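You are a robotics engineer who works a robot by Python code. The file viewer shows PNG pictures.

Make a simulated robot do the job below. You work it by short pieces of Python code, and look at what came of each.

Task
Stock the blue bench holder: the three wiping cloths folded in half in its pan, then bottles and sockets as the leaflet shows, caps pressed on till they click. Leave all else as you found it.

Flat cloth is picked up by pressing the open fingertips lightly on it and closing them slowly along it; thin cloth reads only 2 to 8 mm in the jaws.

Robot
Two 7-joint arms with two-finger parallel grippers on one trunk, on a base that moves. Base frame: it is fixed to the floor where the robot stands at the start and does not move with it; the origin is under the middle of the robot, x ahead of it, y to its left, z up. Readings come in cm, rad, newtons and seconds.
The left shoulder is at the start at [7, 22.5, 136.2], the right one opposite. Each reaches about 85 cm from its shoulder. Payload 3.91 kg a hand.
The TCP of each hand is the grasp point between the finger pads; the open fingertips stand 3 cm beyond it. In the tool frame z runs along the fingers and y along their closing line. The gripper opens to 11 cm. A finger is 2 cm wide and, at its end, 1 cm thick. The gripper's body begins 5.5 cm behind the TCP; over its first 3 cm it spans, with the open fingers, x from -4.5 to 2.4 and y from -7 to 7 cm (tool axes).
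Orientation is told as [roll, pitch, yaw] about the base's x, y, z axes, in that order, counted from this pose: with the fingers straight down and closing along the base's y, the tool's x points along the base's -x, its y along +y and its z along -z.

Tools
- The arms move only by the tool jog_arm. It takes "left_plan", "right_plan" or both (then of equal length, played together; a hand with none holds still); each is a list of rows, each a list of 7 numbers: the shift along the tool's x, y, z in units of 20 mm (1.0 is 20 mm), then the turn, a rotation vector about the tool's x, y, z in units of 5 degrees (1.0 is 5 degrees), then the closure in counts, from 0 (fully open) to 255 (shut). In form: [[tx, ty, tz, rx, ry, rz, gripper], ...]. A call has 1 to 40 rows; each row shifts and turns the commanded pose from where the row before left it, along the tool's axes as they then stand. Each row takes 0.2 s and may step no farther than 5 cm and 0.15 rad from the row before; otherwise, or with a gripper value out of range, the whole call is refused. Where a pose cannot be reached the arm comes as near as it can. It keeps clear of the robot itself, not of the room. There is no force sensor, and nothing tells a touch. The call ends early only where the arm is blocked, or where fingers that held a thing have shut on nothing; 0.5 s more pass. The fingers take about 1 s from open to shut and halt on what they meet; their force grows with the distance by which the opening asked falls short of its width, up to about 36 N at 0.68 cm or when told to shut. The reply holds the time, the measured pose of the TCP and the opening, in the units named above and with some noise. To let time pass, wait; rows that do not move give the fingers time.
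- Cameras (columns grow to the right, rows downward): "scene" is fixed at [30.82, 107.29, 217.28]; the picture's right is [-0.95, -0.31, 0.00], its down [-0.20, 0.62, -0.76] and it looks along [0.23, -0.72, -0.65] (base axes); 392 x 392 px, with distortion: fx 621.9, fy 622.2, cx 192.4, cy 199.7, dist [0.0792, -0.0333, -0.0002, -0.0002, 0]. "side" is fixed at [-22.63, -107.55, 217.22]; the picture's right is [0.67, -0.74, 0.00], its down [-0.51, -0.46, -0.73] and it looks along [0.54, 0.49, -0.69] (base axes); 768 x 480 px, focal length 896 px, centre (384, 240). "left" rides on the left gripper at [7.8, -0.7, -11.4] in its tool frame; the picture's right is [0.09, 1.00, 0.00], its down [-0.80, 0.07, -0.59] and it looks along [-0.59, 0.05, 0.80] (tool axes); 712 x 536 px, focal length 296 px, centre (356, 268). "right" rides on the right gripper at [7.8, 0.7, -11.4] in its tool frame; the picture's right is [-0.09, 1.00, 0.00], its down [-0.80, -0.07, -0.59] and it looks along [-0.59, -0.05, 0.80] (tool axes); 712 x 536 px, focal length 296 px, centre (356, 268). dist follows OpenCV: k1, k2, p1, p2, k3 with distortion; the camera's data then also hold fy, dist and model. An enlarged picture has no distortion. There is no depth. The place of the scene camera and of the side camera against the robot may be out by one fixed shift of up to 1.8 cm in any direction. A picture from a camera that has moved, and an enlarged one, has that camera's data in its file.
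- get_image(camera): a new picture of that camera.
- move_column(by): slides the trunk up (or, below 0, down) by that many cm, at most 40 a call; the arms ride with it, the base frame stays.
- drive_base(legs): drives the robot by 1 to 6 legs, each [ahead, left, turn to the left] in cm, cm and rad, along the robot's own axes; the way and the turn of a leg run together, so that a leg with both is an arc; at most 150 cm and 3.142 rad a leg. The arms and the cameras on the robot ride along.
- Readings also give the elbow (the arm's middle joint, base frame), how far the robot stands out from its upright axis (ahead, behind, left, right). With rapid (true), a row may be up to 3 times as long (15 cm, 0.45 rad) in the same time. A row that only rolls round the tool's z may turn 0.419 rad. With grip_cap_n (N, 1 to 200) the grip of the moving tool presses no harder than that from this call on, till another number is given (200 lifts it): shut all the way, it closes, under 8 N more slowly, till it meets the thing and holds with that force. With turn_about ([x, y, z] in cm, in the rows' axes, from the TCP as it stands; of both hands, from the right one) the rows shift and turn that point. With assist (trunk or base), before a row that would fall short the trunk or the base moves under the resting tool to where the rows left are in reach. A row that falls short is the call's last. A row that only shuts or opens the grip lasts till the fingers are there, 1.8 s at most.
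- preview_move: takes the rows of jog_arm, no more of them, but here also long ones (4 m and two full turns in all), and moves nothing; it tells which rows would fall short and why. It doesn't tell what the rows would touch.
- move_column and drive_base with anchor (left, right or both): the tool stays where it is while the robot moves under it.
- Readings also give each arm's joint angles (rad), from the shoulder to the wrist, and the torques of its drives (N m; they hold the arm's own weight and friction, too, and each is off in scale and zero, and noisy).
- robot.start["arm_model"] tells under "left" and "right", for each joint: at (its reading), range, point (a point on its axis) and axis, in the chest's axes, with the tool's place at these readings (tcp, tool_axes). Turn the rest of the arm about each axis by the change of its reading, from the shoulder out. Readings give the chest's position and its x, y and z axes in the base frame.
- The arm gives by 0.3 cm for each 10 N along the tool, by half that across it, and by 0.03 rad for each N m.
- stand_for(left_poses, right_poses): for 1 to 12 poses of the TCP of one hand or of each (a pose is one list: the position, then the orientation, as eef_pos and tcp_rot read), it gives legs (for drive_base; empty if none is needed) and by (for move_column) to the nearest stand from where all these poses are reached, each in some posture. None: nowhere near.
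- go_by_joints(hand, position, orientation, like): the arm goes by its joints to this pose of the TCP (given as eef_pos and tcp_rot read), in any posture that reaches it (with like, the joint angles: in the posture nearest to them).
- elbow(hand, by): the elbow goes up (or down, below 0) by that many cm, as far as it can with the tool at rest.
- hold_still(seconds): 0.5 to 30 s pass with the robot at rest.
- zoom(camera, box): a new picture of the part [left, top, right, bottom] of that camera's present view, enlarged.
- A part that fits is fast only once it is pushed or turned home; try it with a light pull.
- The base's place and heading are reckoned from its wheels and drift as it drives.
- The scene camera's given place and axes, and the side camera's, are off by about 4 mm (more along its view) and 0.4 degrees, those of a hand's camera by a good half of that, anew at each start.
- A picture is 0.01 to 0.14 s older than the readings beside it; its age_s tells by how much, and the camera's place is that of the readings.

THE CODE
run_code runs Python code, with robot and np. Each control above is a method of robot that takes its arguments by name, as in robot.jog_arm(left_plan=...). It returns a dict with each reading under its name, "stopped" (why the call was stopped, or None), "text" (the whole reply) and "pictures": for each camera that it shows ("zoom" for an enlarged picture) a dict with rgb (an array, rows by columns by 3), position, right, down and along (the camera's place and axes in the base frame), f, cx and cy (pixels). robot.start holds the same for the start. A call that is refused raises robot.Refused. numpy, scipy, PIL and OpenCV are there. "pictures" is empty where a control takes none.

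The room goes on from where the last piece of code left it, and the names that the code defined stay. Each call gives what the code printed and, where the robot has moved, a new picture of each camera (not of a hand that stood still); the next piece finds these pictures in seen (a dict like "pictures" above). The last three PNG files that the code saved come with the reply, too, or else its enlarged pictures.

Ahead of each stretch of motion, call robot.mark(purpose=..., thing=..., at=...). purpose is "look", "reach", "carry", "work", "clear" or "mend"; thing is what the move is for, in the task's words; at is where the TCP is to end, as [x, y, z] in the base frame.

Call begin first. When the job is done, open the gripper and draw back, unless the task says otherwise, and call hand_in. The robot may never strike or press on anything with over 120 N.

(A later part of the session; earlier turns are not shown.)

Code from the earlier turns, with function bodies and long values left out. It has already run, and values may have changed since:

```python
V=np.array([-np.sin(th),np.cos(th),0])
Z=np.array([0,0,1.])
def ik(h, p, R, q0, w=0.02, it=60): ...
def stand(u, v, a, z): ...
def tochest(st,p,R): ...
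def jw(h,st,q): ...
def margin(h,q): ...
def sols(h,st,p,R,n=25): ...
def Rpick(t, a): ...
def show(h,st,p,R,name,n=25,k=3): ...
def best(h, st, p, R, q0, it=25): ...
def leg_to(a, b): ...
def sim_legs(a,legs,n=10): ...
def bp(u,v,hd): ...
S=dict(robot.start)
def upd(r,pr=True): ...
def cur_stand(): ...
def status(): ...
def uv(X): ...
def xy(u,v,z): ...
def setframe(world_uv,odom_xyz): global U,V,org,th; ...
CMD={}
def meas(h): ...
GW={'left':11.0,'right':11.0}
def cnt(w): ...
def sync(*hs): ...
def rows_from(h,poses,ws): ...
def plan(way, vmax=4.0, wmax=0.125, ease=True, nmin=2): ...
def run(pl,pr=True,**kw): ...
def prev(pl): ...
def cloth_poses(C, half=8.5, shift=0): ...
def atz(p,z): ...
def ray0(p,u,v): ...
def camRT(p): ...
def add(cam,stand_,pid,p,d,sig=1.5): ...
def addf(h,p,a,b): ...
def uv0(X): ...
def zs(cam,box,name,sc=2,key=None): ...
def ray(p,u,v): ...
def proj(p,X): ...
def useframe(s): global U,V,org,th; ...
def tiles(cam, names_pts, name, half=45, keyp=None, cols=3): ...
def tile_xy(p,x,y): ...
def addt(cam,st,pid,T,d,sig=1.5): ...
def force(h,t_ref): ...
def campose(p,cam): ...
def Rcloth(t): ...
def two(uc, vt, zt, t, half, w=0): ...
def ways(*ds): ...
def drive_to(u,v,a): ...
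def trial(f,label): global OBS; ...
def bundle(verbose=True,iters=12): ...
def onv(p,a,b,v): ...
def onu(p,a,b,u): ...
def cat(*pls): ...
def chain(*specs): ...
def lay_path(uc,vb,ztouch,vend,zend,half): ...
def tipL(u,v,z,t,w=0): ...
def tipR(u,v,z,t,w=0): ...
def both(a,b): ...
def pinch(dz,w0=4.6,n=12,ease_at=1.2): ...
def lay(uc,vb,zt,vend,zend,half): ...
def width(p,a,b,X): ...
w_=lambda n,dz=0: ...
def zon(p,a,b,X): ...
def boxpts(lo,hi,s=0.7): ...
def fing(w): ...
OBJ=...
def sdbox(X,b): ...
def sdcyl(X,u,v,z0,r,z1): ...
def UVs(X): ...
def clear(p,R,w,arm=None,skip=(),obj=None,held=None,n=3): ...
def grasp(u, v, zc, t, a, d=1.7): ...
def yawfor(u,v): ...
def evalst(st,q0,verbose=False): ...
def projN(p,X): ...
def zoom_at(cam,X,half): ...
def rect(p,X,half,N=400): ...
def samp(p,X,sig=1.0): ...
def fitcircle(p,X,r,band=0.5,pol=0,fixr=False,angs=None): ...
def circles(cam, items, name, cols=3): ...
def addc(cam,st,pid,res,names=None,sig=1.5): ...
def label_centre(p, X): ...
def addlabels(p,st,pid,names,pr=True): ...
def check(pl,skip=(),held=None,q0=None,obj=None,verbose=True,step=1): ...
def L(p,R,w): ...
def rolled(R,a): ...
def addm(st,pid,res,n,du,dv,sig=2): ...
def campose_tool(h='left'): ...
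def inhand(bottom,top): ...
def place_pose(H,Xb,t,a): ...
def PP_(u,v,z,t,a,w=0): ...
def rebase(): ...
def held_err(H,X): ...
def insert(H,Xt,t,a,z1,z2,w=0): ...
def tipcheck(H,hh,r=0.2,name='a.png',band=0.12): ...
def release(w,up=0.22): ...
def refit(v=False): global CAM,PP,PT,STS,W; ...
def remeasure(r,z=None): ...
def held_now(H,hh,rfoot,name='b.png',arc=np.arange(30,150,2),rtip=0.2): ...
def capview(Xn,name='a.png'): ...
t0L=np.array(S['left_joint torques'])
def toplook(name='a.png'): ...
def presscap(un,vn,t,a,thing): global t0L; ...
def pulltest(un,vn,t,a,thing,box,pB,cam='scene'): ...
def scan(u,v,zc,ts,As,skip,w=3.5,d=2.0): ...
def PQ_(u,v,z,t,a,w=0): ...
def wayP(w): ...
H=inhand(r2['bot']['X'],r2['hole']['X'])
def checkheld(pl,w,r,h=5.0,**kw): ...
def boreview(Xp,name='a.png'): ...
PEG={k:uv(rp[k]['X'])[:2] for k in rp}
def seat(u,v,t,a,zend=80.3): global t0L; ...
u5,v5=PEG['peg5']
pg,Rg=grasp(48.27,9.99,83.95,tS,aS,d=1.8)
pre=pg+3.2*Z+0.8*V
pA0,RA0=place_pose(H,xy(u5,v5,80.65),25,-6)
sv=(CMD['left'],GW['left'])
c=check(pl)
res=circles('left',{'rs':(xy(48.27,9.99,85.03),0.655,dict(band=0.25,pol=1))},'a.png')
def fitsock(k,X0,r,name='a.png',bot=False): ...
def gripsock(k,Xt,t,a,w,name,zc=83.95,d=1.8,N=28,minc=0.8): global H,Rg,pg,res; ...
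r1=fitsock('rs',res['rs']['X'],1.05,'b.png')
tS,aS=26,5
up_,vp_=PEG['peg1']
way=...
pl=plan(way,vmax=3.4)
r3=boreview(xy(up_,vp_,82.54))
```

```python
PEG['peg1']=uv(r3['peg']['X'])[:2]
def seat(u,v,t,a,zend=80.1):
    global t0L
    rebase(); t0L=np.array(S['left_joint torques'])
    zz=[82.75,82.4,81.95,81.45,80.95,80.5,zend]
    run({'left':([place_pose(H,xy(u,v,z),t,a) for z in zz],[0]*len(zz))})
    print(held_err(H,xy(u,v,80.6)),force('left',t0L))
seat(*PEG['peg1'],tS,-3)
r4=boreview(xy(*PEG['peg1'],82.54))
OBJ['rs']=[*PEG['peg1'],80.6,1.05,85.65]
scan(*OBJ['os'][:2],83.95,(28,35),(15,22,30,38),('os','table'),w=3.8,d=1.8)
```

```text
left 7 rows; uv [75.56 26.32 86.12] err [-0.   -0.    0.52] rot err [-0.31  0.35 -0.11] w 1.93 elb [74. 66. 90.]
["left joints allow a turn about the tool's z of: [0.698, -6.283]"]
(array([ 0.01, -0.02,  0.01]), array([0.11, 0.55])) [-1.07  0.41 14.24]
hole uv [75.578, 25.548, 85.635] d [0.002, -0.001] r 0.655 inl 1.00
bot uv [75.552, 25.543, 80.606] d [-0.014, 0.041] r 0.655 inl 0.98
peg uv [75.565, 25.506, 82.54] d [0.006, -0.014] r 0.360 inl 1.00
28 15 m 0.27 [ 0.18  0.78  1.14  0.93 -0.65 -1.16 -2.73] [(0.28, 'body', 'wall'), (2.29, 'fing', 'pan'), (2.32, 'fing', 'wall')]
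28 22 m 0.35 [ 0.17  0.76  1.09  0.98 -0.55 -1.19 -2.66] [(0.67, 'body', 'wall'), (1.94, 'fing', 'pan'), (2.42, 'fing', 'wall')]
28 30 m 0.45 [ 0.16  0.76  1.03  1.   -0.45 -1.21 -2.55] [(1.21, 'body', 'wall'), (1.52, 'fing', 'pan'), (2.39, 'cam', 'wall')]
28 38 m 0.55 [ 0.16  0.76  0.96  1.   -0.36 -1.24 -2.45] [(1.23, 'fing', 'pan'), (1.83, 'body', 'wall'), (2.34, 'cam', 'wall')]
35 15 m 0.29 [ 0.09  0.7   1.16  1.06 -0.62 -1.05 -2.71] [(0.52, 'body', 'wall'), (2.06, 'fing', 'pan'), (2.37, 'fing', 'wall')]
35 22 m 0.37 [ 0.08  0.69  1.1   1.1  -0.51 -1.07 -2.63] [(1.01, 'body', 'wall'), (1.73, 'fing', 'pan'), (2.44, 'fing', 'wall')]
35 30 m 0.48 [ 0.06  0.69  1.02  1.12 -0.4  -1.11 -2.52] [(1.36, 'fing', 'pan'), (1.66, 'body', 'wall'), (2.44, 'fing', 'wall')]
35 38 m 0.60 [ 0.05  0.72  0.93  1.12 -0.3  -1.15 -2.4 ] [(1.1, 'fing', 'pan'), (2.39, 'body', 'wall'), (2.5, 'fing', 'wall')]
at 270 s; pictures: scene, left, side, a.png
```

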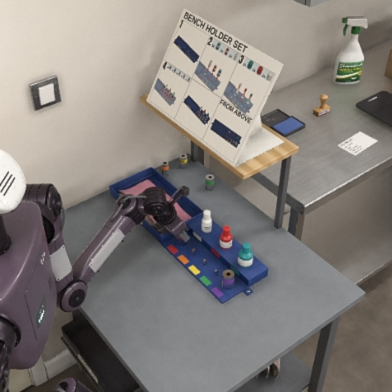

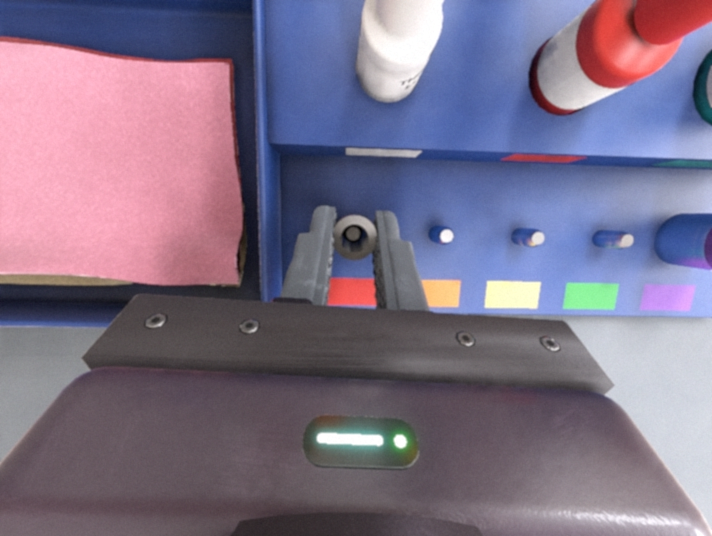

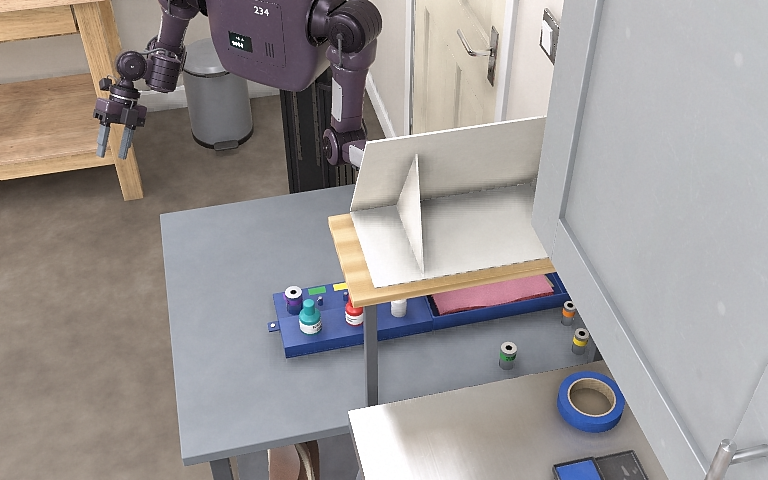

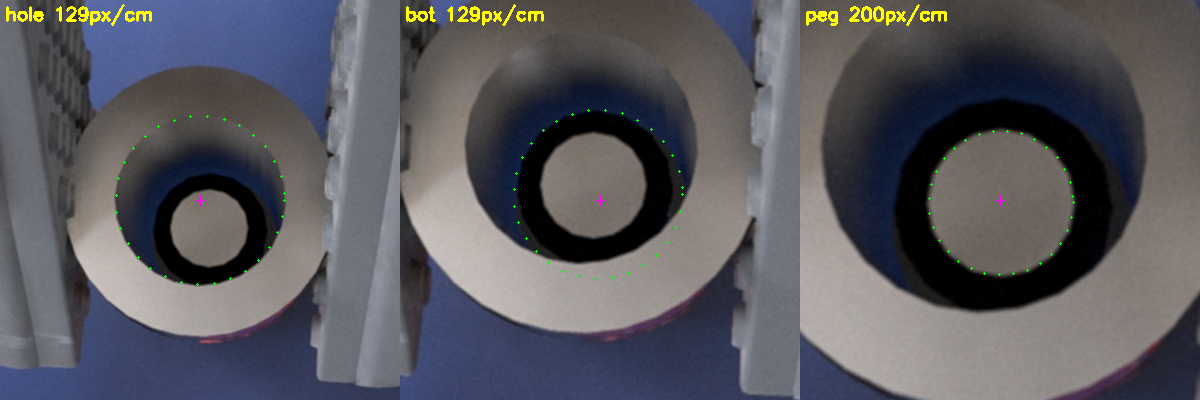

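```python
def goto_sock(k,name,prevname,peg,tp,ap,wrel,t,a,w,mids,minc=0.6):
    global pg,Rg,res
    pg,Rg=grasp(*OBJ[k][:2],83.95,t,a,d=1.8); f=np.array(Rg[:,2]); f[2]=0; f/=np.linalg.norm(f); pre=pg+3.2*Z-1.0*f
    pA0,RA0=place_pose(H,xy(*PEG[peg],80.62),tp,ap)
    sv=(CMD['left'],GW['left']); CMD['left']=(pA0,RA0); GW['left']=wrel
    way=ways(L(pA0+2.7*Z,RA0,wrel),*[L(xy(*m[:3]),Rpick(m[3],m[4]),w if i else (w+wrel)/2) for i,m in enumerate(mids)],L(pre,Rg,w))
    pl=plan(way,vmax=3.8); c=check(pl); CMD['left'],GW['left']=sv
    assert c>minc
    robot.mark(purpose="clear",thing=prevname,at=(pA0+2.7*Z).tolist())
    run({'left':([(pA0-0.05*Z,RA0),(pA0-0.05*Z,RA0)],[0,wrel])},pr=False)
    robot.mark(purpose="reach",thing=name,at=pre.tolist())
    run(plan(way,vmax=3.8))
    res=fitsock(k,xy(*OBJ[k][:2],85.03),OBJ[k][3])
tp=tS; tS,aS=34,36
goto_sock('os',"orange socket","red socket",'peg1',tp,-3,3.4,tS,aS,3.8,[(79,25.7,90.3,28,0),(90,20.5,90.3,32,16),(101,13.8,89.6,34,32)])
```

```text
rows 12 min margin 0.28 q end [ 0.06  0.7   1.    1.21 -0.41 -1.25 -2.4 ] closest [(0.78, 0, 'fing', 'rs'), (1.3, 11, 'fing', 'os'), (1.88, 0, 'fing', 'pan'), (2.7, 11, 'j6', 'shelf'), (2.72, 11, 'body', 'wall')]
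["left joints allow a turn about the tool's z of: [0.698, -6.283]"]
left 12 rows; uv [106.26  10.52  88.59] err [-0.13 -0.08 -0.05] rot err [ 0.21 -0.18 -0.01] w 3.72 elb [90. 53. 97.]
["left joints allow a turn about the tool's z of: [1.92, -6.283]"]
rim uv [107.531, 9.039, 85.03] d [-0.035, 0.061] r 1.206 inl 0.94
rim uv [107.532, 9.038, 85.03] d [0.001, -0.001] r 1.205 inl 1.00
hole uv [107.532, 9.034, 85.03] d [0.001, -0.005] r 0.655 inl 1.00
at 275 s; pictures: scene, left, side, a.png
```

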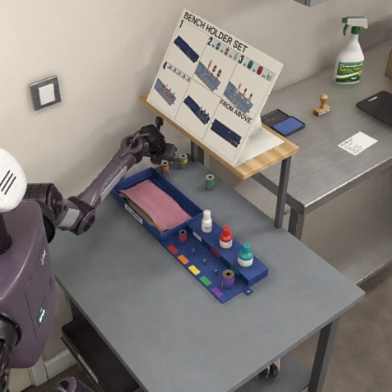

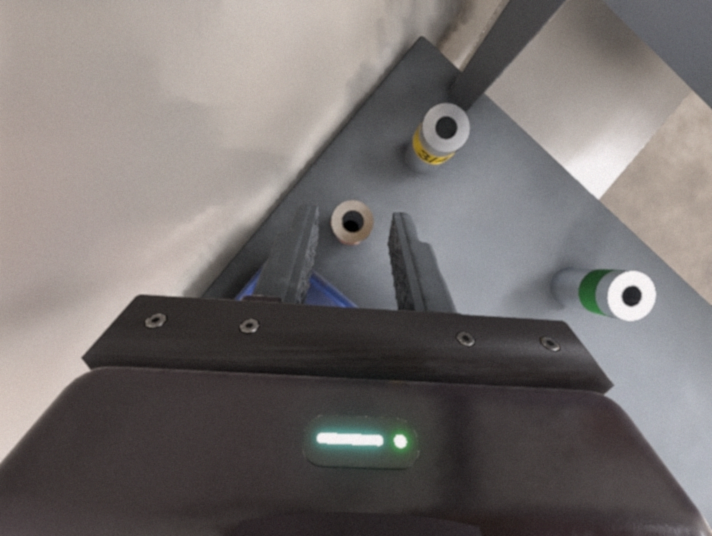

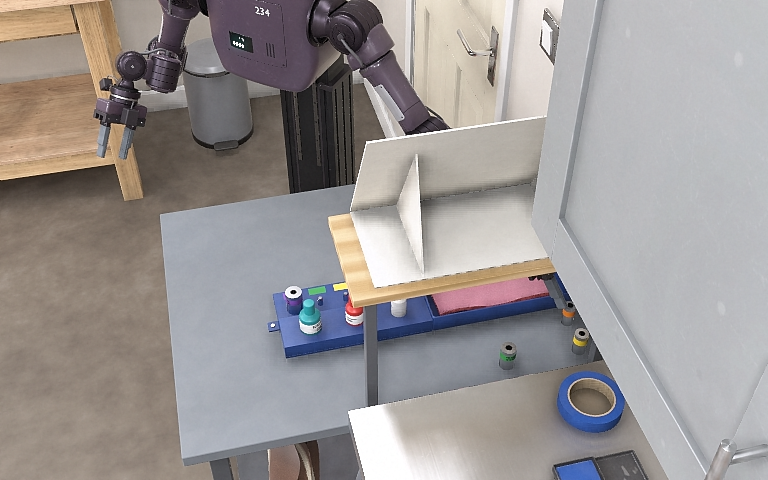

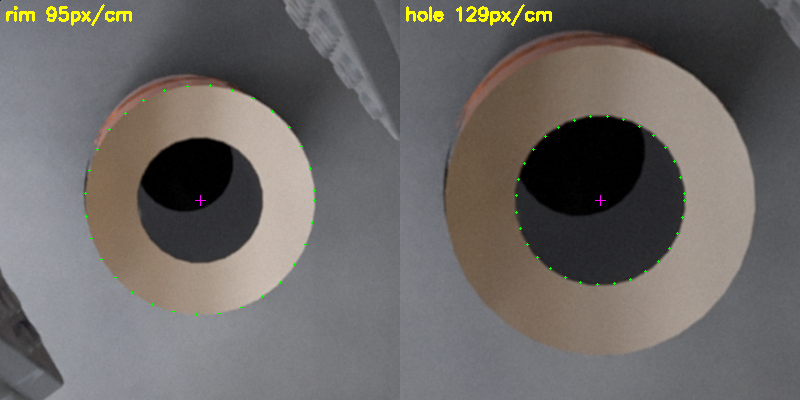

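```python
gripsock('os',res['hole']['X'],tS,aS,3.8,"orange socket",minc=1.0)
```

```text
rows 5 min margin 0.51 q end [ 0.07  0.69  0.97  1.13 -0.3  -1.17 -2.48] closest [(1.13, 4, 'fing', 'pan'), (2.16, 4, 'body', 'wall'), (2.52, 4, 'fing', 'wall'), (3.05, 0, 'j6', 'shelf'), (3.3, 4, 'fing', 'ys')]
left 5 rows; uv [106.94   9.83  85.47] err [-0.   -0.02  0.03] rot err [-0.33  0.17 -0.04] w 3.72 elb [91. 53. 98.]
["left joints allow a turn about the tool's z of: [2.094, -6.283]"]
left 1 rows; uv [106.93   9.76  85.47] err [-0.01 -0.08  0.03] rot err [ 0.08  0.   -0.02] w 2.21 elb [91. 53. 98.]
["left joints allow a turn about the tool's z of: [2.094, -6.283]"]
rim uv [107.616, 9.006, 85.03] d [0.085, -0.028] r 1.206 inl 0.92
rim uv [107.615, 9.005, 85.03] d [-0.001, -0.001] r 1.204 inl 1.00
hole uv [107.616, 8.999, 85.03] d [0.0, -0.007] r 0.655 inl 1.00
bot uv [107.599, 8.986, 80.0] d [-0.017, -0.02] r 0.655 inl 1.00
(array([-2.2 , -0.01,  5.11]), array([ 0.56, -0.  , -0.83]))
at 278 s; pictures: scene, left, side, a.png
```

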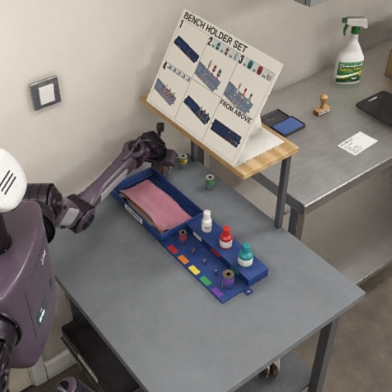

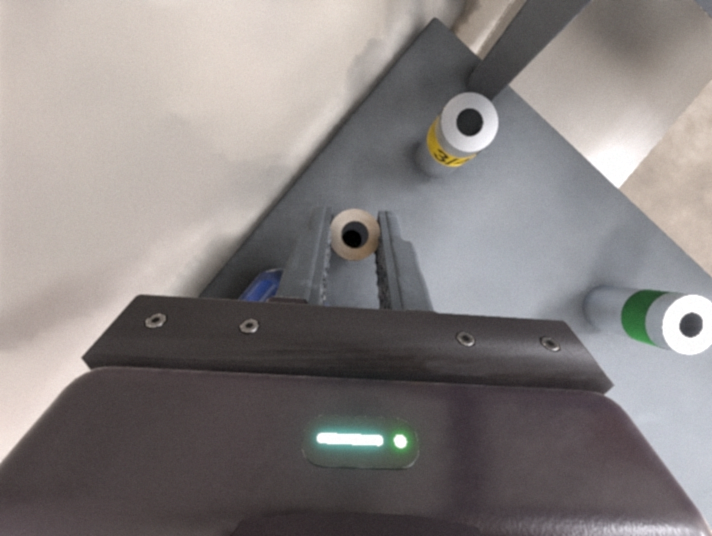

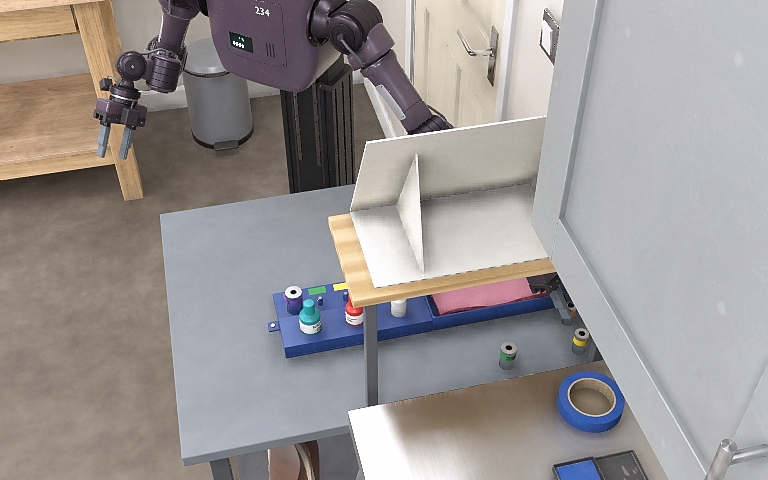

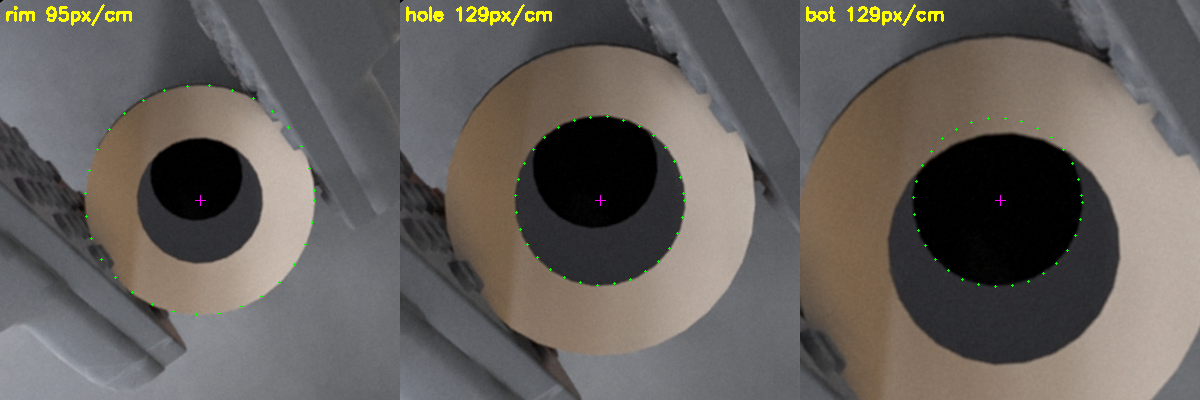

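```python
OBJ.pop('os',None); rebase()
up_,vp_=PEG['peg2']+np.array([0.03,0.02])
way=ways(PP_(107.4,9.0,81.8,tS,aS),PQ_(105.0,10.0,85.2,39,32),PQ_(99,15.5,85.8,38,22),PP_(87,23,86.8,tS,8),PP_(76,25.6,87.3,tS,0),PP_(71.6,25.5,86.2,tS,0),PP_(up_+0.1,vp_,84.3,tS,0),PP_(up_,vp_,83.1,tS,0))
pl=plan(way,vmax=3.6)
assert checkheld(pl,2.4,1.2,skip=('table',))>0.9
robot.mark(purpose="carry",thing="orange socket to its peg",at=place_pose(H,xy(up_,vp_,80.6),tS,0)[0].tolist())
run(pl)
print(held_err(H,xy(up_,vp_,83.1)))
r3=boreview(xy(up_,vp_,82.54))
```

```text
rows 16 min margin 0.27 q end [-0.07  0.12  0.61  2.11 -0.89 -1.51 -2.08] closest [(1.51, 12, 'held', 'rs'), (1.71, 3, 'held', 'pan'), (2.01, 15, 'fing', 'rs'), (2.3, 0, 'body', 'wall'), (2.5, 0, 'fing', 'pan')]
left 16 rows; uv [70.23 26.65 88.53] err [ 0.09  0.1  -0.04] rot err [-0.19  0.15 -0.19] w 2.21 elb [81. 66. 90.]
["left joints allow a turn about the tool's z of: [1.222, -6.283]"]
(array([ 0.12,  0.09, -0.05]), array([-0.03,  0.31]))
hole uv [70.299, 25.631, 88.083] d [0.0, -0.005] r 0.655 inl 1.00
bot uv [70.276, 25.547, 83.053] d [-0.025, -0.061] r 0.655 inl 0.99
peg uv [70.231, 25.531, 82.54] d [0.054, 0.014] r 0.360 inl 1.00
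at 283 s; pictures: scene, left, side, a.png
```

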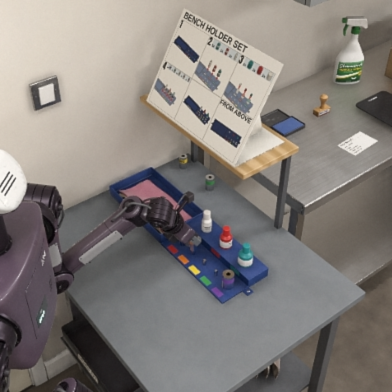

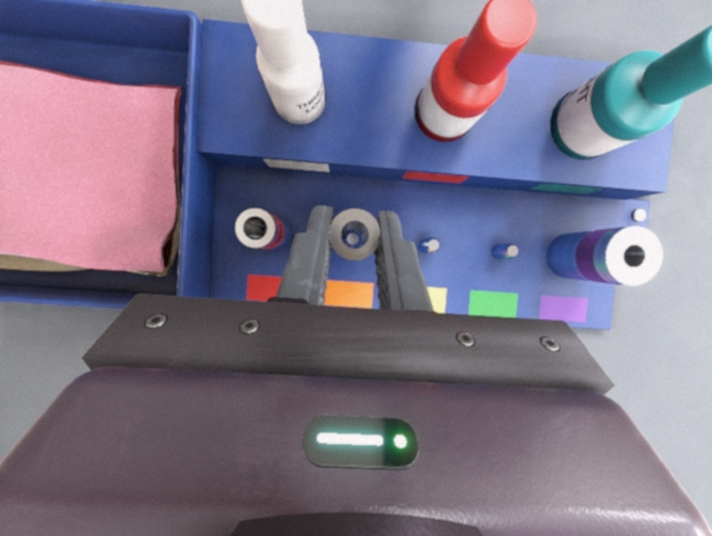

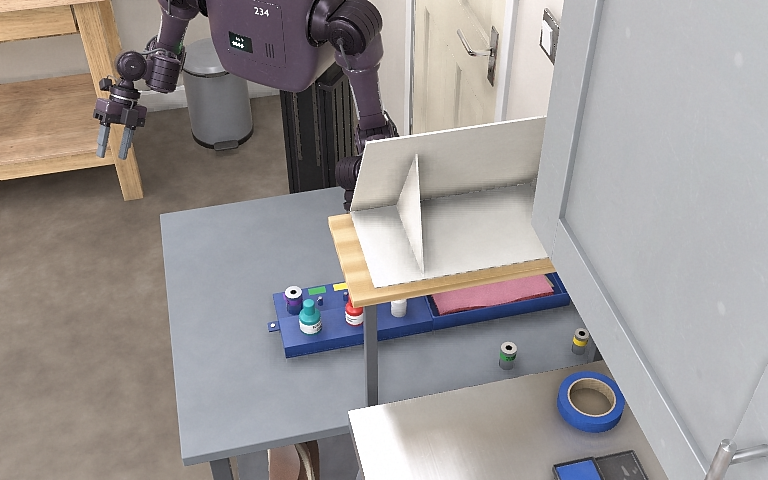

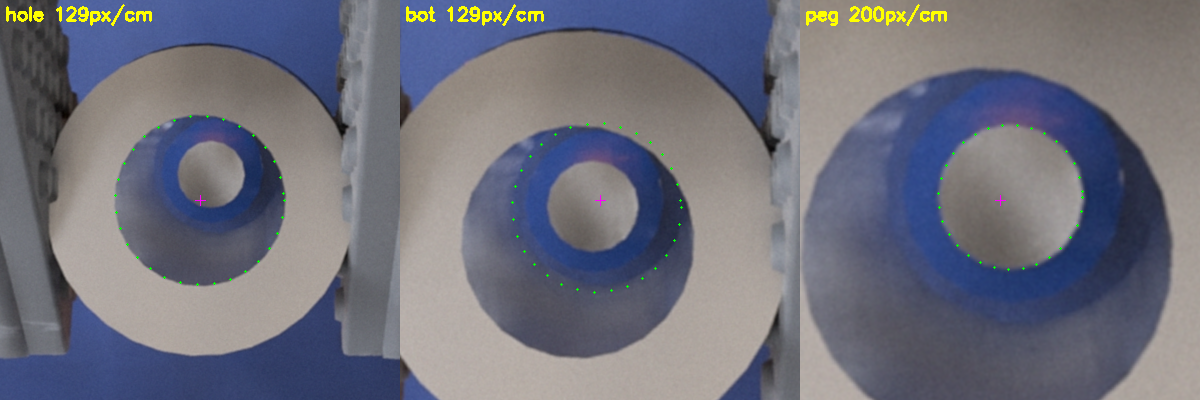

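```python
PEG['peg2']=uv(r3['peg']['X'])[:2]
seat(*PEG['peg2'],tS,0)
r4=boreview(xy(*PEG['peg2'],82.54))
OBJ['os']=[*PEG['peg2'],80.6,1.2,85.65]
scan(*OBJ['ys'][:2],83.95,(34,40),(22,30,38),('ys','table'),w=4.1,d=1.8)
```

```text
left 7 rows; uv [70.13 26.54 86.06] err [-0.06 -0.02  0.49] rot err [-0.11  0.27 -0.06] w 2.21 elb [85. 66. 90.]
["left joints allow a turn about the tool's z of: [2.443, -4.887]"]
(array([-0.05, -0.04, -0.02]), array([0.14, 0.29])) [-2.31  1.51 13.85]
hole uv [70.196, 25.51, 85.614] d [0.002, -0.009] r 0.655 inl 1.00
bot uv [70.126, 25.468, 80.584] d [-0.056, -0.026] r 0.655 inl 1.00
peg uv [70.168, 25.513, 82.54] d [-0.063, -0.018] r 0.360 inl 1.00
34 22 m 0.45 [ 0.41  0.99  0.65  0.53 -0.46 -0.85 -2.55] [(1.6, 'body', 'wall'), (2.49, 'fing', 'post2'), (2.95, 'fing', 'wall')]
34 30 m 0.51 [ 0.42  0.98  0.57  0.55 -0.39 -0.89 -2.42] [(2.14, 'fing', 'post2'), (2.24, 'body', 'wall'), (2.95, 'fing', 'wall')]
34 38 m 0.49 [ 0.48  0.98  0.47  0.53 -0.31 -0.94 -2.3 ] [(1.71, 'fing', 'post2'), (2.96, 'body', 'wall'), (3.03, 'fing', 'wall')]
40 22 m 0.56 [ 0.23  0.94  0.69  0.7  -0.45 -0.77 -2.45] [(1.89, 'body', 'wall'), (2.46, 'fing', 'post2'), (2.93, 'fing', 'wall')]
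40 30 m 0.67 [ 0.25  0.95  0.6   0.71 -0.37 -0.83 -2.32] [(2.1, 'fing', 'post2'), (2.62, 'body', 'wall'), (2.93, 'fing', 'wall')]
40 38 m 0.65 [ 0.3   0.96  0.48  0.68 -0.29 -0.89 -2.2 ] [(1.67, 'fing', 'post2'), (3.01, 'fing', 'wall'), (3.42, 'body', 'wall')]
at 284 s; pictures: scene, left, side, a.png
```

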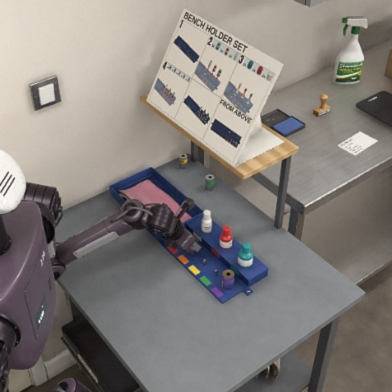

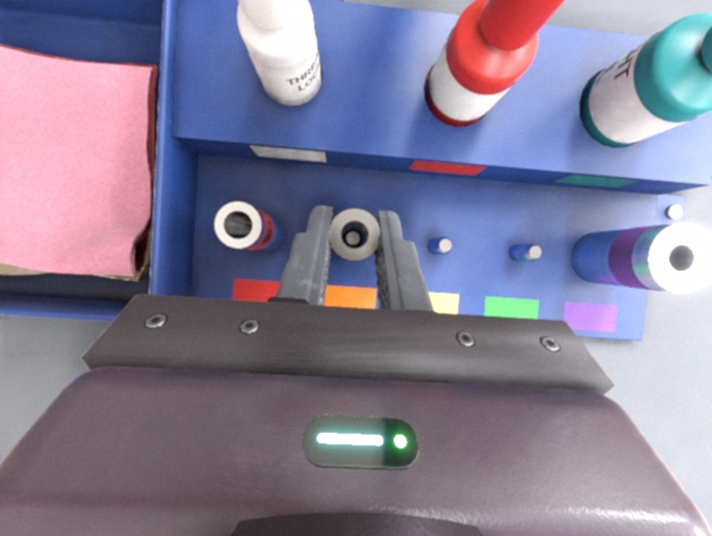

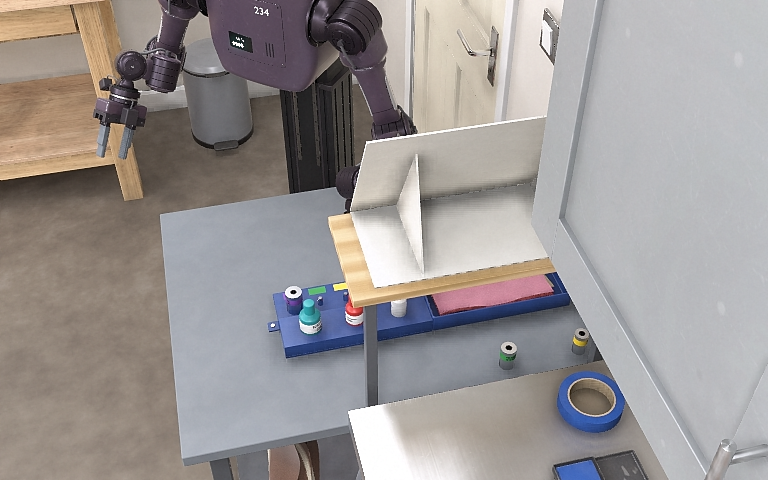

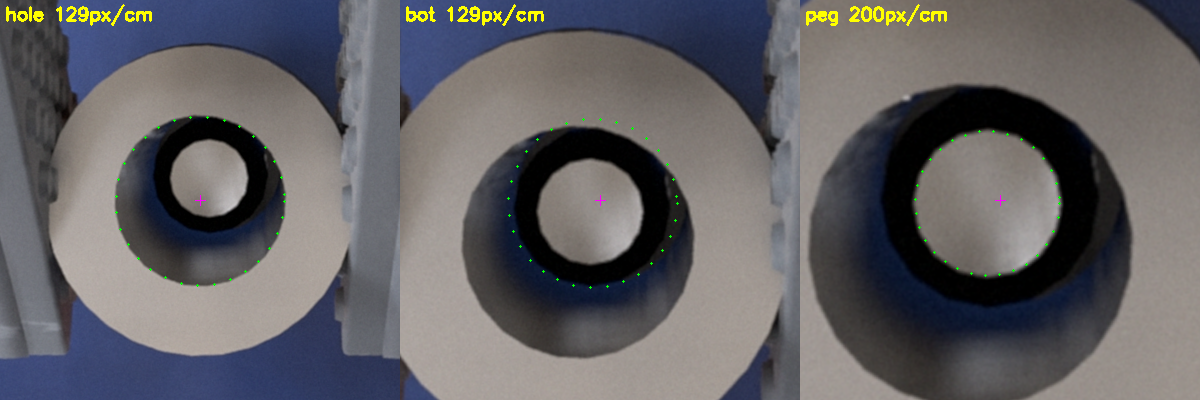

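```python
tp=tS; tS,aS=35,30
pg_,Rg_=grasp(*OBJ['ys'][:2],83.95,tS,aS,d=1.8)
pl=plan(ways(L(xy(74,26.5,90.3),Rpick(34,0),0),L(xy(88,21,90.3),Rpick(35,12),0),L(xy(100,10.5,89.3),Rpick(35,26),0),L(pg_+3.2*Z,Rg_,0),L(pg_,Rg_,0)),vmax=3.8)
r=robot.preview_move(left_plan=rows_from('left',*pl['left'])); print(r['text'][:400])
assert 'every row' in r['text']
goto_sock('ys',"yellow socket","orange socket",'peg2',tp,0,3.6,tS,aS,4.1,[(74,26.5,90.4,34,0),(88,21.0,90.3,35,12),(100,10.5,89.3,35,26)])
```

```text
every row is in reach
rows 15 min margin 0.36 q end [ 0.31  0.92  0.74  0.78 -0.39 -1.04 -2.45] closest [(0.72, 0, 'fing', 'os'), (1.14, 1, 'fing', 'rs'), (1.25, 14, 'fing', 'ys'), (1.95, 12, 'j6', 'shelf'), (2.73, 9, 'fing', 'pan')]
["left joints allow a turn about the tool's z of: [2.443, -5.236]"]
left 15 rows; uv [105.75   3.17  88.57] err [-0.16 -0.04 -0.05] rot err [-0.01  0.    0.07] w 4.0 elb [ 91.  47. 103.]
["left joints allow a turn about the tool's z of: [1.571, -6.283]"]
rim uv [106.848, 1.513, 85.03] d [-0.078, 0.056] r 1.353 inl 0.97
rim uv [106.849, 1.511, 85.03] d [0.001, -0.002] r 1.351 inl 1.00
hole uv [106.847, 1.509, 85.03] d [-0.001, -0.005] r 0.655 inl 1.00
at 289 s; pictures: scene, left, side, a.png
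```

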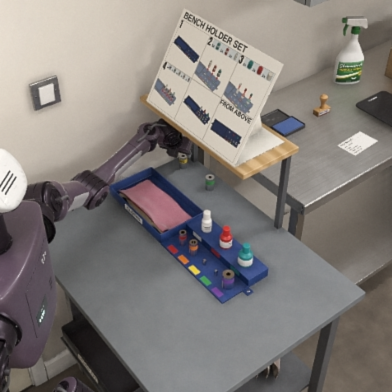

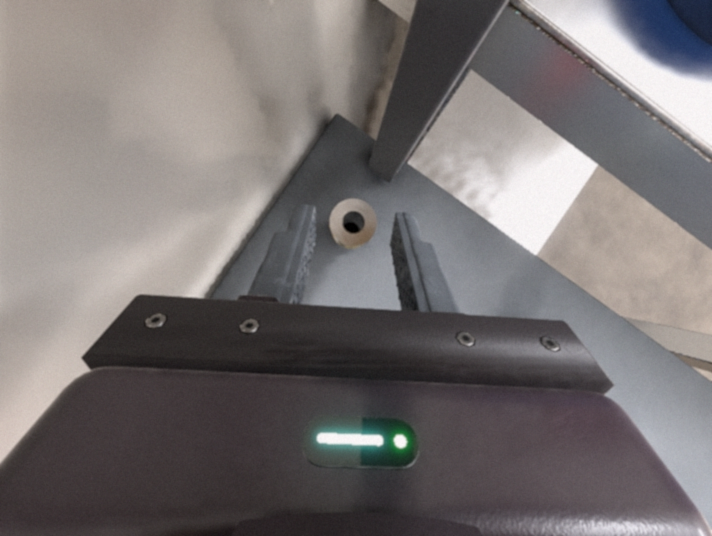

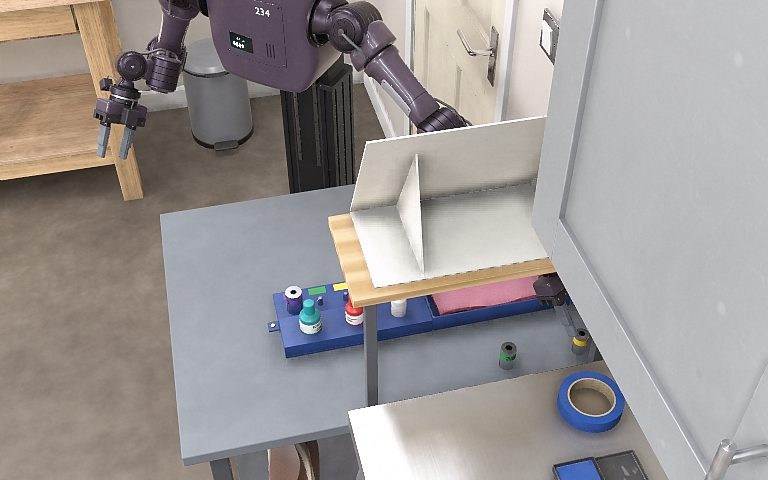

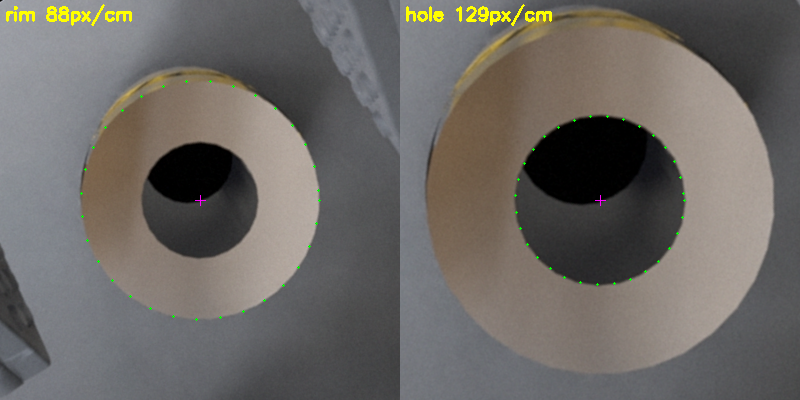

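```python
OBJ['ys'][3]=1.35
gripsock('ys',res['hole']['X'],tS,aS,4.1,"yellow socket",minc=1.0)
```

```text
rows 5 min margin 0.53 q end [ 0.36  0.94  0.65  0.64 -0.34 -0.93 -2.47] closest [(2.21, 4, 'fing', 'post2'), (2.38, 4, 'body', 'wall'), (2.72, 0, 'j6', 'shelf'), (3.03, 4, 'fing', 'wall'), (3.37, 0, 'j5', 'shelf')]
left 5 rows; uv [106.31   2.36  85.49] err [-0.03 -0.04  0.07] rot err [-0.01  0.    0.07] w 4.0 elb [ 91.  46. 104.]
["left joints allow a turn about the tool's z of: [2.443, -6.283]"]
left 1 rows; uv [106.3    2.39  85.48] err [-0.03 -0.02  0.06] rot err [0.23 0.08 0.12] w 2.66 elb [ 91.  46. 105.]
["left joints allow a turn about the tool's z of: [2.443, -6.283]"]
rim uv [106.905, 1.545, 85.03] d [0.058, 0.036] r 1.353 inl 0.99
rim uv [106.905, 1.545, 85.03] d [-0.0, 0.001] r 1.353 inl 1.00
hole uv [106.907, 1.544, 85.03] d [0.002, -0.001] r 0.655 inl 1.00
bot uv [106.893, 1.519, 80.0] d [-0.012, -0.026] r 0.655 inl 1.00
(array([-2.26, -0.02,  5.09]), array([ 0.57, -0.  , -0.82]))
at 292 s; pictures: scene, left, side, a.png
```

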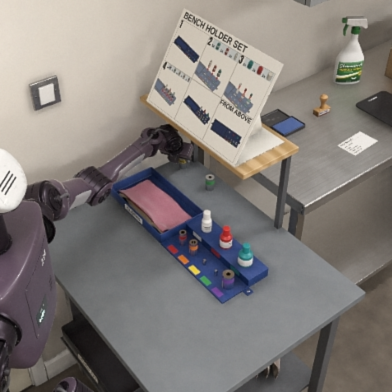

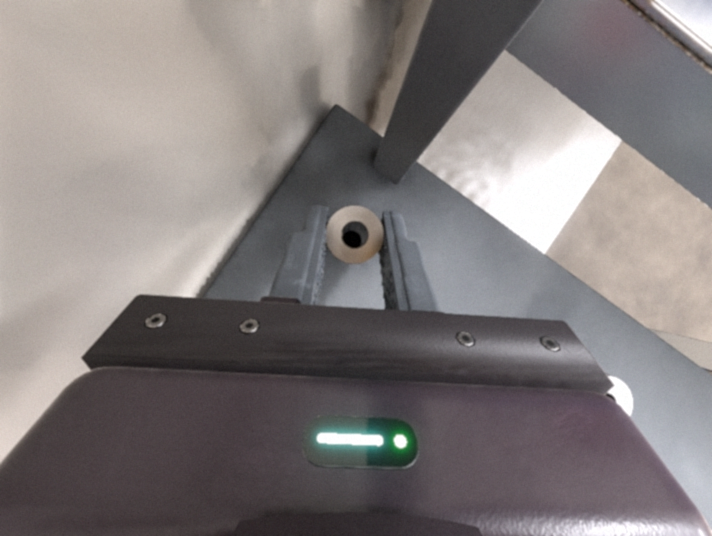

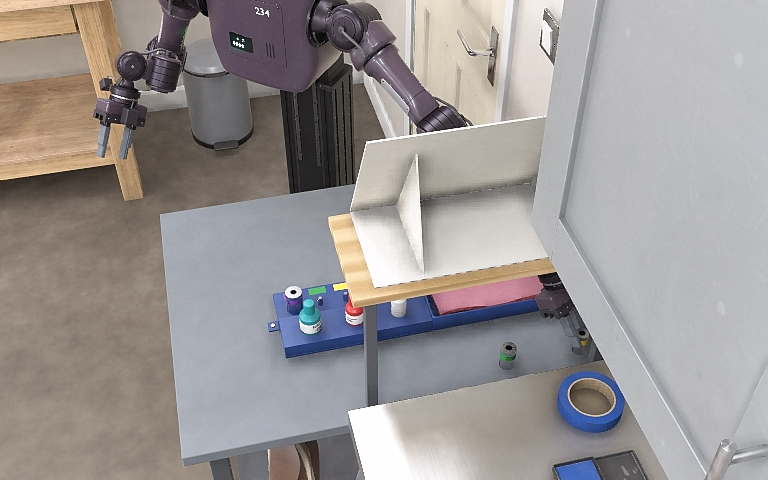

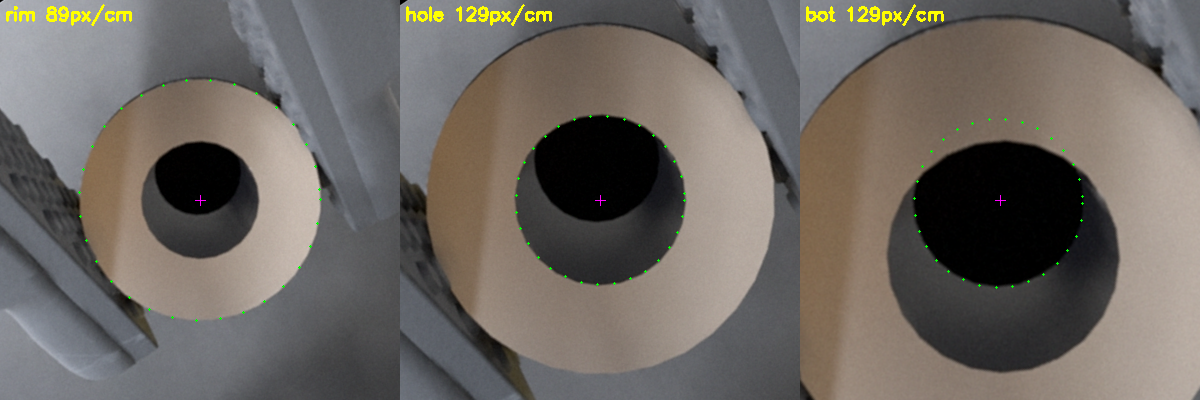

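```python
OBJ.pop('ys',None); rebase()
up_,vp_=PEG['peg3']+np.array([0.02,0.02])
way=ways(PP_(106.7,1.8,81.3,tS,aS),PQ_(103.8,5.5,83.9,39,28),PQ_(99.5,10.5,85.5,41,22),PQ_(94,16.5,86.0,38,15),PP_(85,23.2,86.9,tS,7),PP_(74,25.6,87.4,tS,0),PP_(66.4,25.5,86.6,tS,0),PP_(up_+0.1,vp_,84.4,tS,0),PP_(up_,vp_,83.1,tS,0))
pl=plan(way,vmax=3.6)
assert checkheld(pl,2.7,1.35,skip=('table',))>0.9
robot.mark(purpose="carry",thing="yellow socket to its peg",at=place_pose(H,xy(up_,vp_,80.6),tS,0)[0].tolist())
run(pl)
print(held_err(H,xy(up_,vp_,83.1)))
r3=boreview(xy(up_,vp_,82.54))
```

```text
rows 18 min margin 0.27 q end [ 0.    0.24  0.42  2.04 -1.04 -1.56 -1.74] closest [(1.44, 14, 'held', 'os'), (1.73, 12, 'held', 'rs'), (1.77, 17, 'fing', 'os'), (1.89, 5, 'held', 'pan'), (2.46, 2, 'j6', 'shelf')]
left 18 rows; uv [64.87 26.75 88.45] err [ 0.12  0.17 -0.12] rot err [ 0.07  0.1  -0.05] w 2.63 elb [82. 63. 90.]
["left joints allow a turn about the tool's z of: [1.571, -6.283]"]
(array([ 0.13,  0.19, -0.13]), array([0.1 , 0.05]))
hole uv [64.931, 25.718, 87.996] d [-0.0, -0.011] r 0.655 inl 1.00
bot uv [64.918, 25.715, 82.966] d [-0.005, -0.01] r 0.655 inl 1.00
peg uv [64.831, 25.518, 82.54] d [0.043, -0.019] r 0.360 inl 1.00
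at 297 s; pictures: scene, left, side, a.png
```

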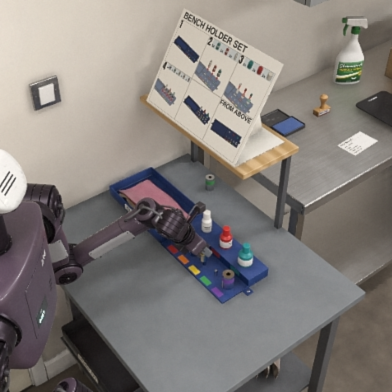

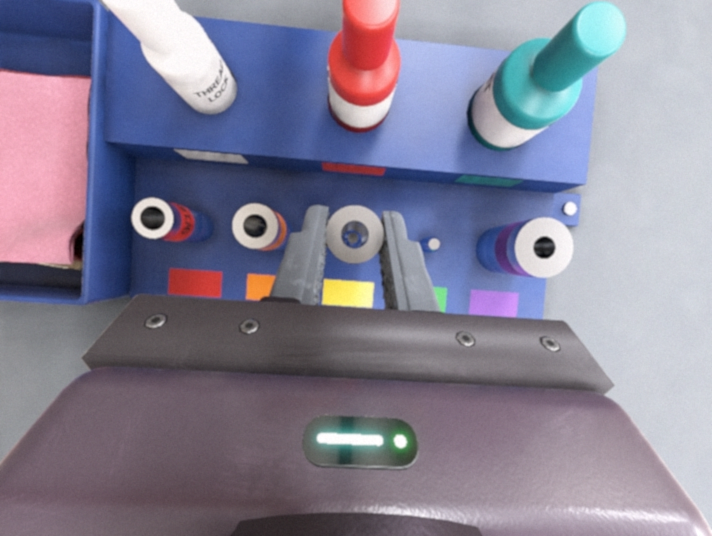

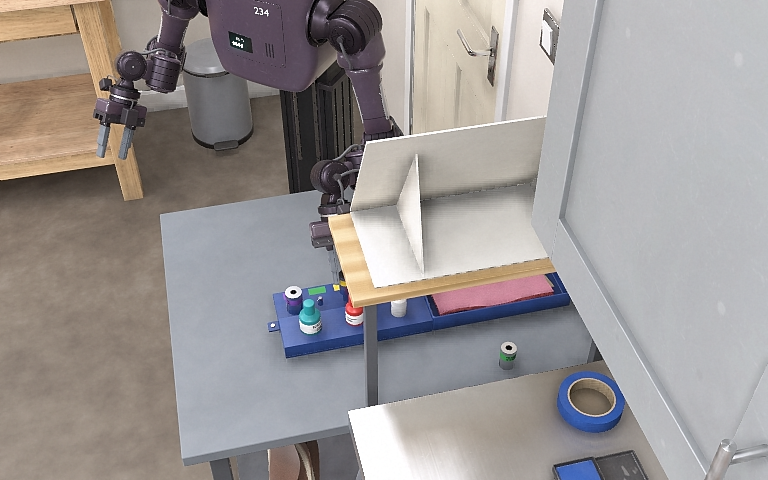

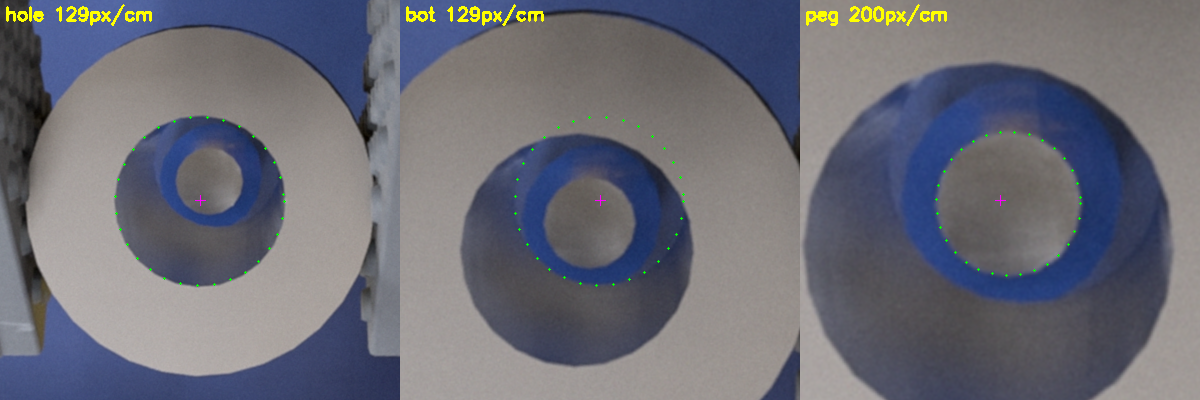

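```python
PEG['peg3']=uv(r3['peg']['X'])[:2]
seat(*PEG['peg3'],tS,0)
r4=boreview(xy(*PEG['peg3'],82.54))
OBJ['ys']=[*PEG['peg3'],80.6,1.35,85.65]
scan(*OBJ['gs'][:2],83.95,(32,36),(0,8,16),('gs','table'),w=4.4,d=1.8)
```

```text
left 7 rows; uv [64.77 26.56 86.07] err [-0.02  0.    0.5 ] rot err [-0.49  0.29 -0.07] w 2.63 elb [87. 61. 92.]
["left joints allow a turn about the tool's z of: [2.443, -6.109]"]
(array([ 0.01, -0.04,  0.01]), array([-0.08,  0.59])) [-3.85  2.14 11.97]
hole uv [64.833, 25.513, 85.635] d [0.001, -0.014] r 0.655 inl 1.00
bot uv [64.932, 25.478, 80.606] d [0.093, 0.003] r 0.655 inl 0.91
peg uv [64.761, 25.546, 82.54] d [-0.07, 0.028] r 0.360 inl 1.00
32 0 m 0.63 [ 0.35  0.93  0.48  0.8  -0.84 -0.81 -2.31] [(2.73, 'j5', 'shelf'), (3.73, 'fore', 'shelf'), (4.27, 'j5', 'leaflet')]
32 8 m 0.69 [ 0.34  0.91  0.45  0.85 -0.77 -0.88 -2.19] [(2.92, 'j5', 'shelf'), (3.92, 'fore', 'shelf'), (4.46, 'j5', 'leaflet')]
32 16 m 0.76 [ 0.35  0.89  0.41  0.87 -0.7  -0.96 -2.08] [(3.03, 'j5', 'shelf'), (4.03, 'fore', 'shelf'), (4.58, 'j5', 'leaflet')]
36 0 m 0.67 [ 0.23  0.93  0.48  0.89 -0.8  -0.72 -2.24] [(3.63, 'j5', 'shelf'), (4.63, 'fore', 'shelf'), (5.12, 'j5', 'leaflet')]
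36 8 m 0.74 [ 0.23  0.91  0.45  0.94 -0.73 -0.81 -2.13] [(3.85, 'j5', 'shelf'), (4.85, 'fore', 'shelf'), (5.34, 'j5', 'leaflet')]
36 16 m 0.81 [ 0.25  0.9   0.39  0.96 -0.66 -0.89 -2.02] [(3.94, 'j5', 'shelf'), (4.94, 'fore', 'shelf'), (5.08, 'fing', 'steel')]
at 298 s; pictures: scene, left, side, a.png
```

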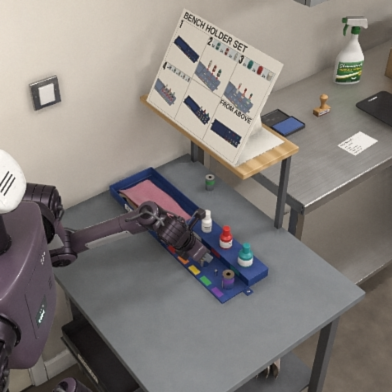

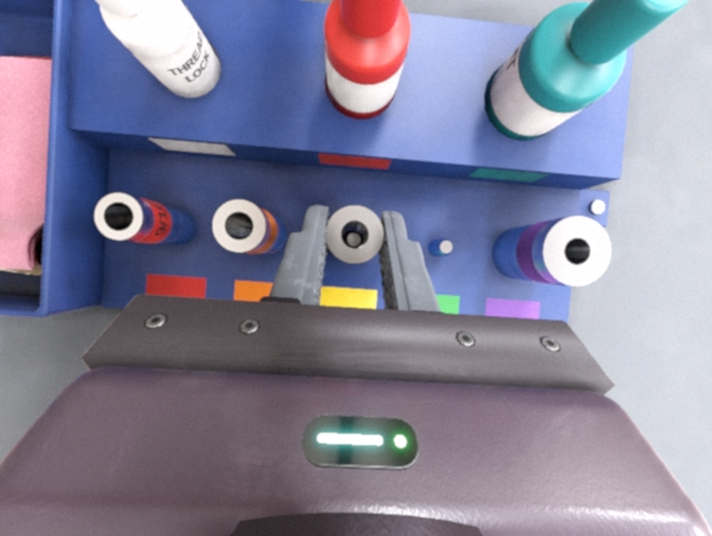

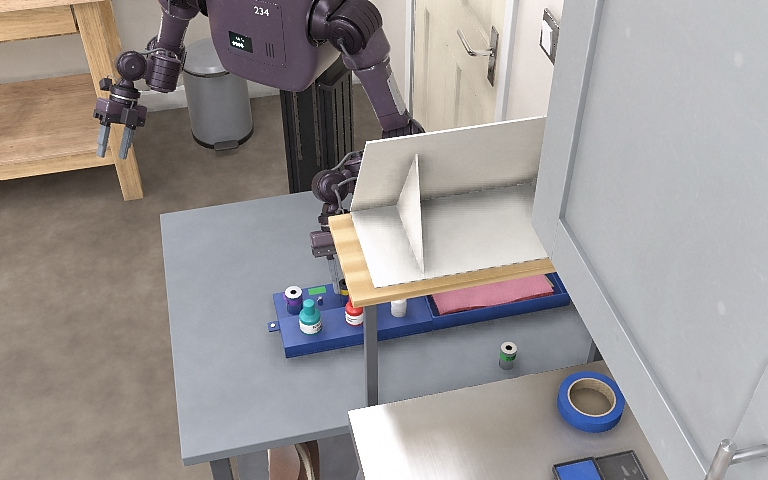

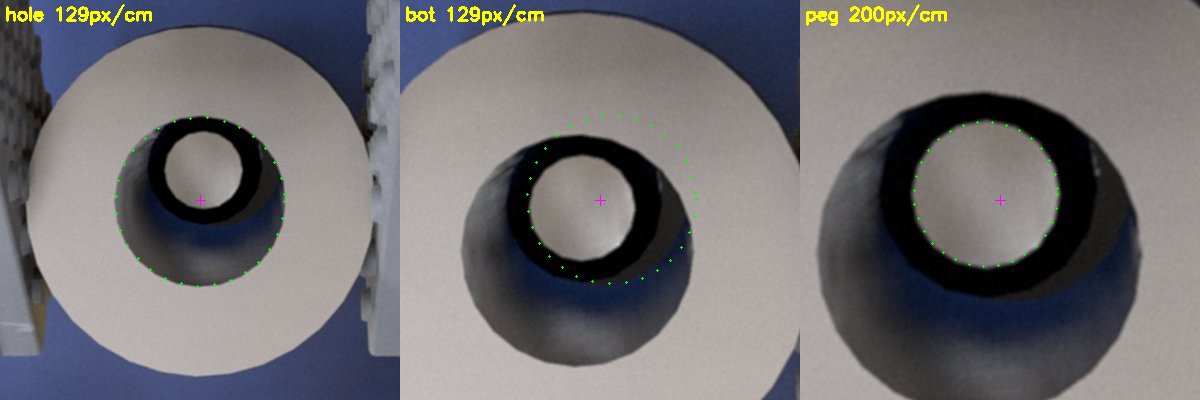

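```python
tp=tS; tS,aS=36,10
goto_sock('gs',"green socket","yellow socket",'peg3',tp,0,3.7,tS,aS,4.5,[(67.5,26.6,90.3,35,0),(77,25.0,90.4,36,2),(86,18.0,89.8,36,7),(90.3,9.0,88.9,36,10)],minc=0.5)
```

```text
rows 14 min margin 0.35 q end [ 0.26  0.75  0.69  1.1  -0.65 -1.07 -2.37] closest [(0.62, 0, 'fing', 'ys'), (1.23, 0, 'fing', 'os'), (1.26, 13, 'fing', 'gs'), (1.71, 3, 'fing', 'rs'), (2.38, 12, 'j6', 'shelf')]
["left joints allow a turn about the tool's z of: [1.92, -6.283]"]
left 14 rows; uv [91.45  3.43 88.75] err [-0.02 -0.06  0.14] rot err [-0.07 -0.22 -0.27] w 4.34 elb [ 89.  49. 100.]
["left joints allow a turn about the tool's z of: [1.571, -6.283]"]
rim uv [91.799, 1.514, 85.03] d [-0.035, 0.052] r 1.500 inl 1.00
rim uv [91.8, 1.513, 85.03] d [0.001, -0.001] r 1.500 inl 1.00
hole uv [91.801, 1.512, 85.03] d [0.002, -0.002] r 0.655 inl 1.00
at 302 s; pictures: scene, left, side, a.png
```

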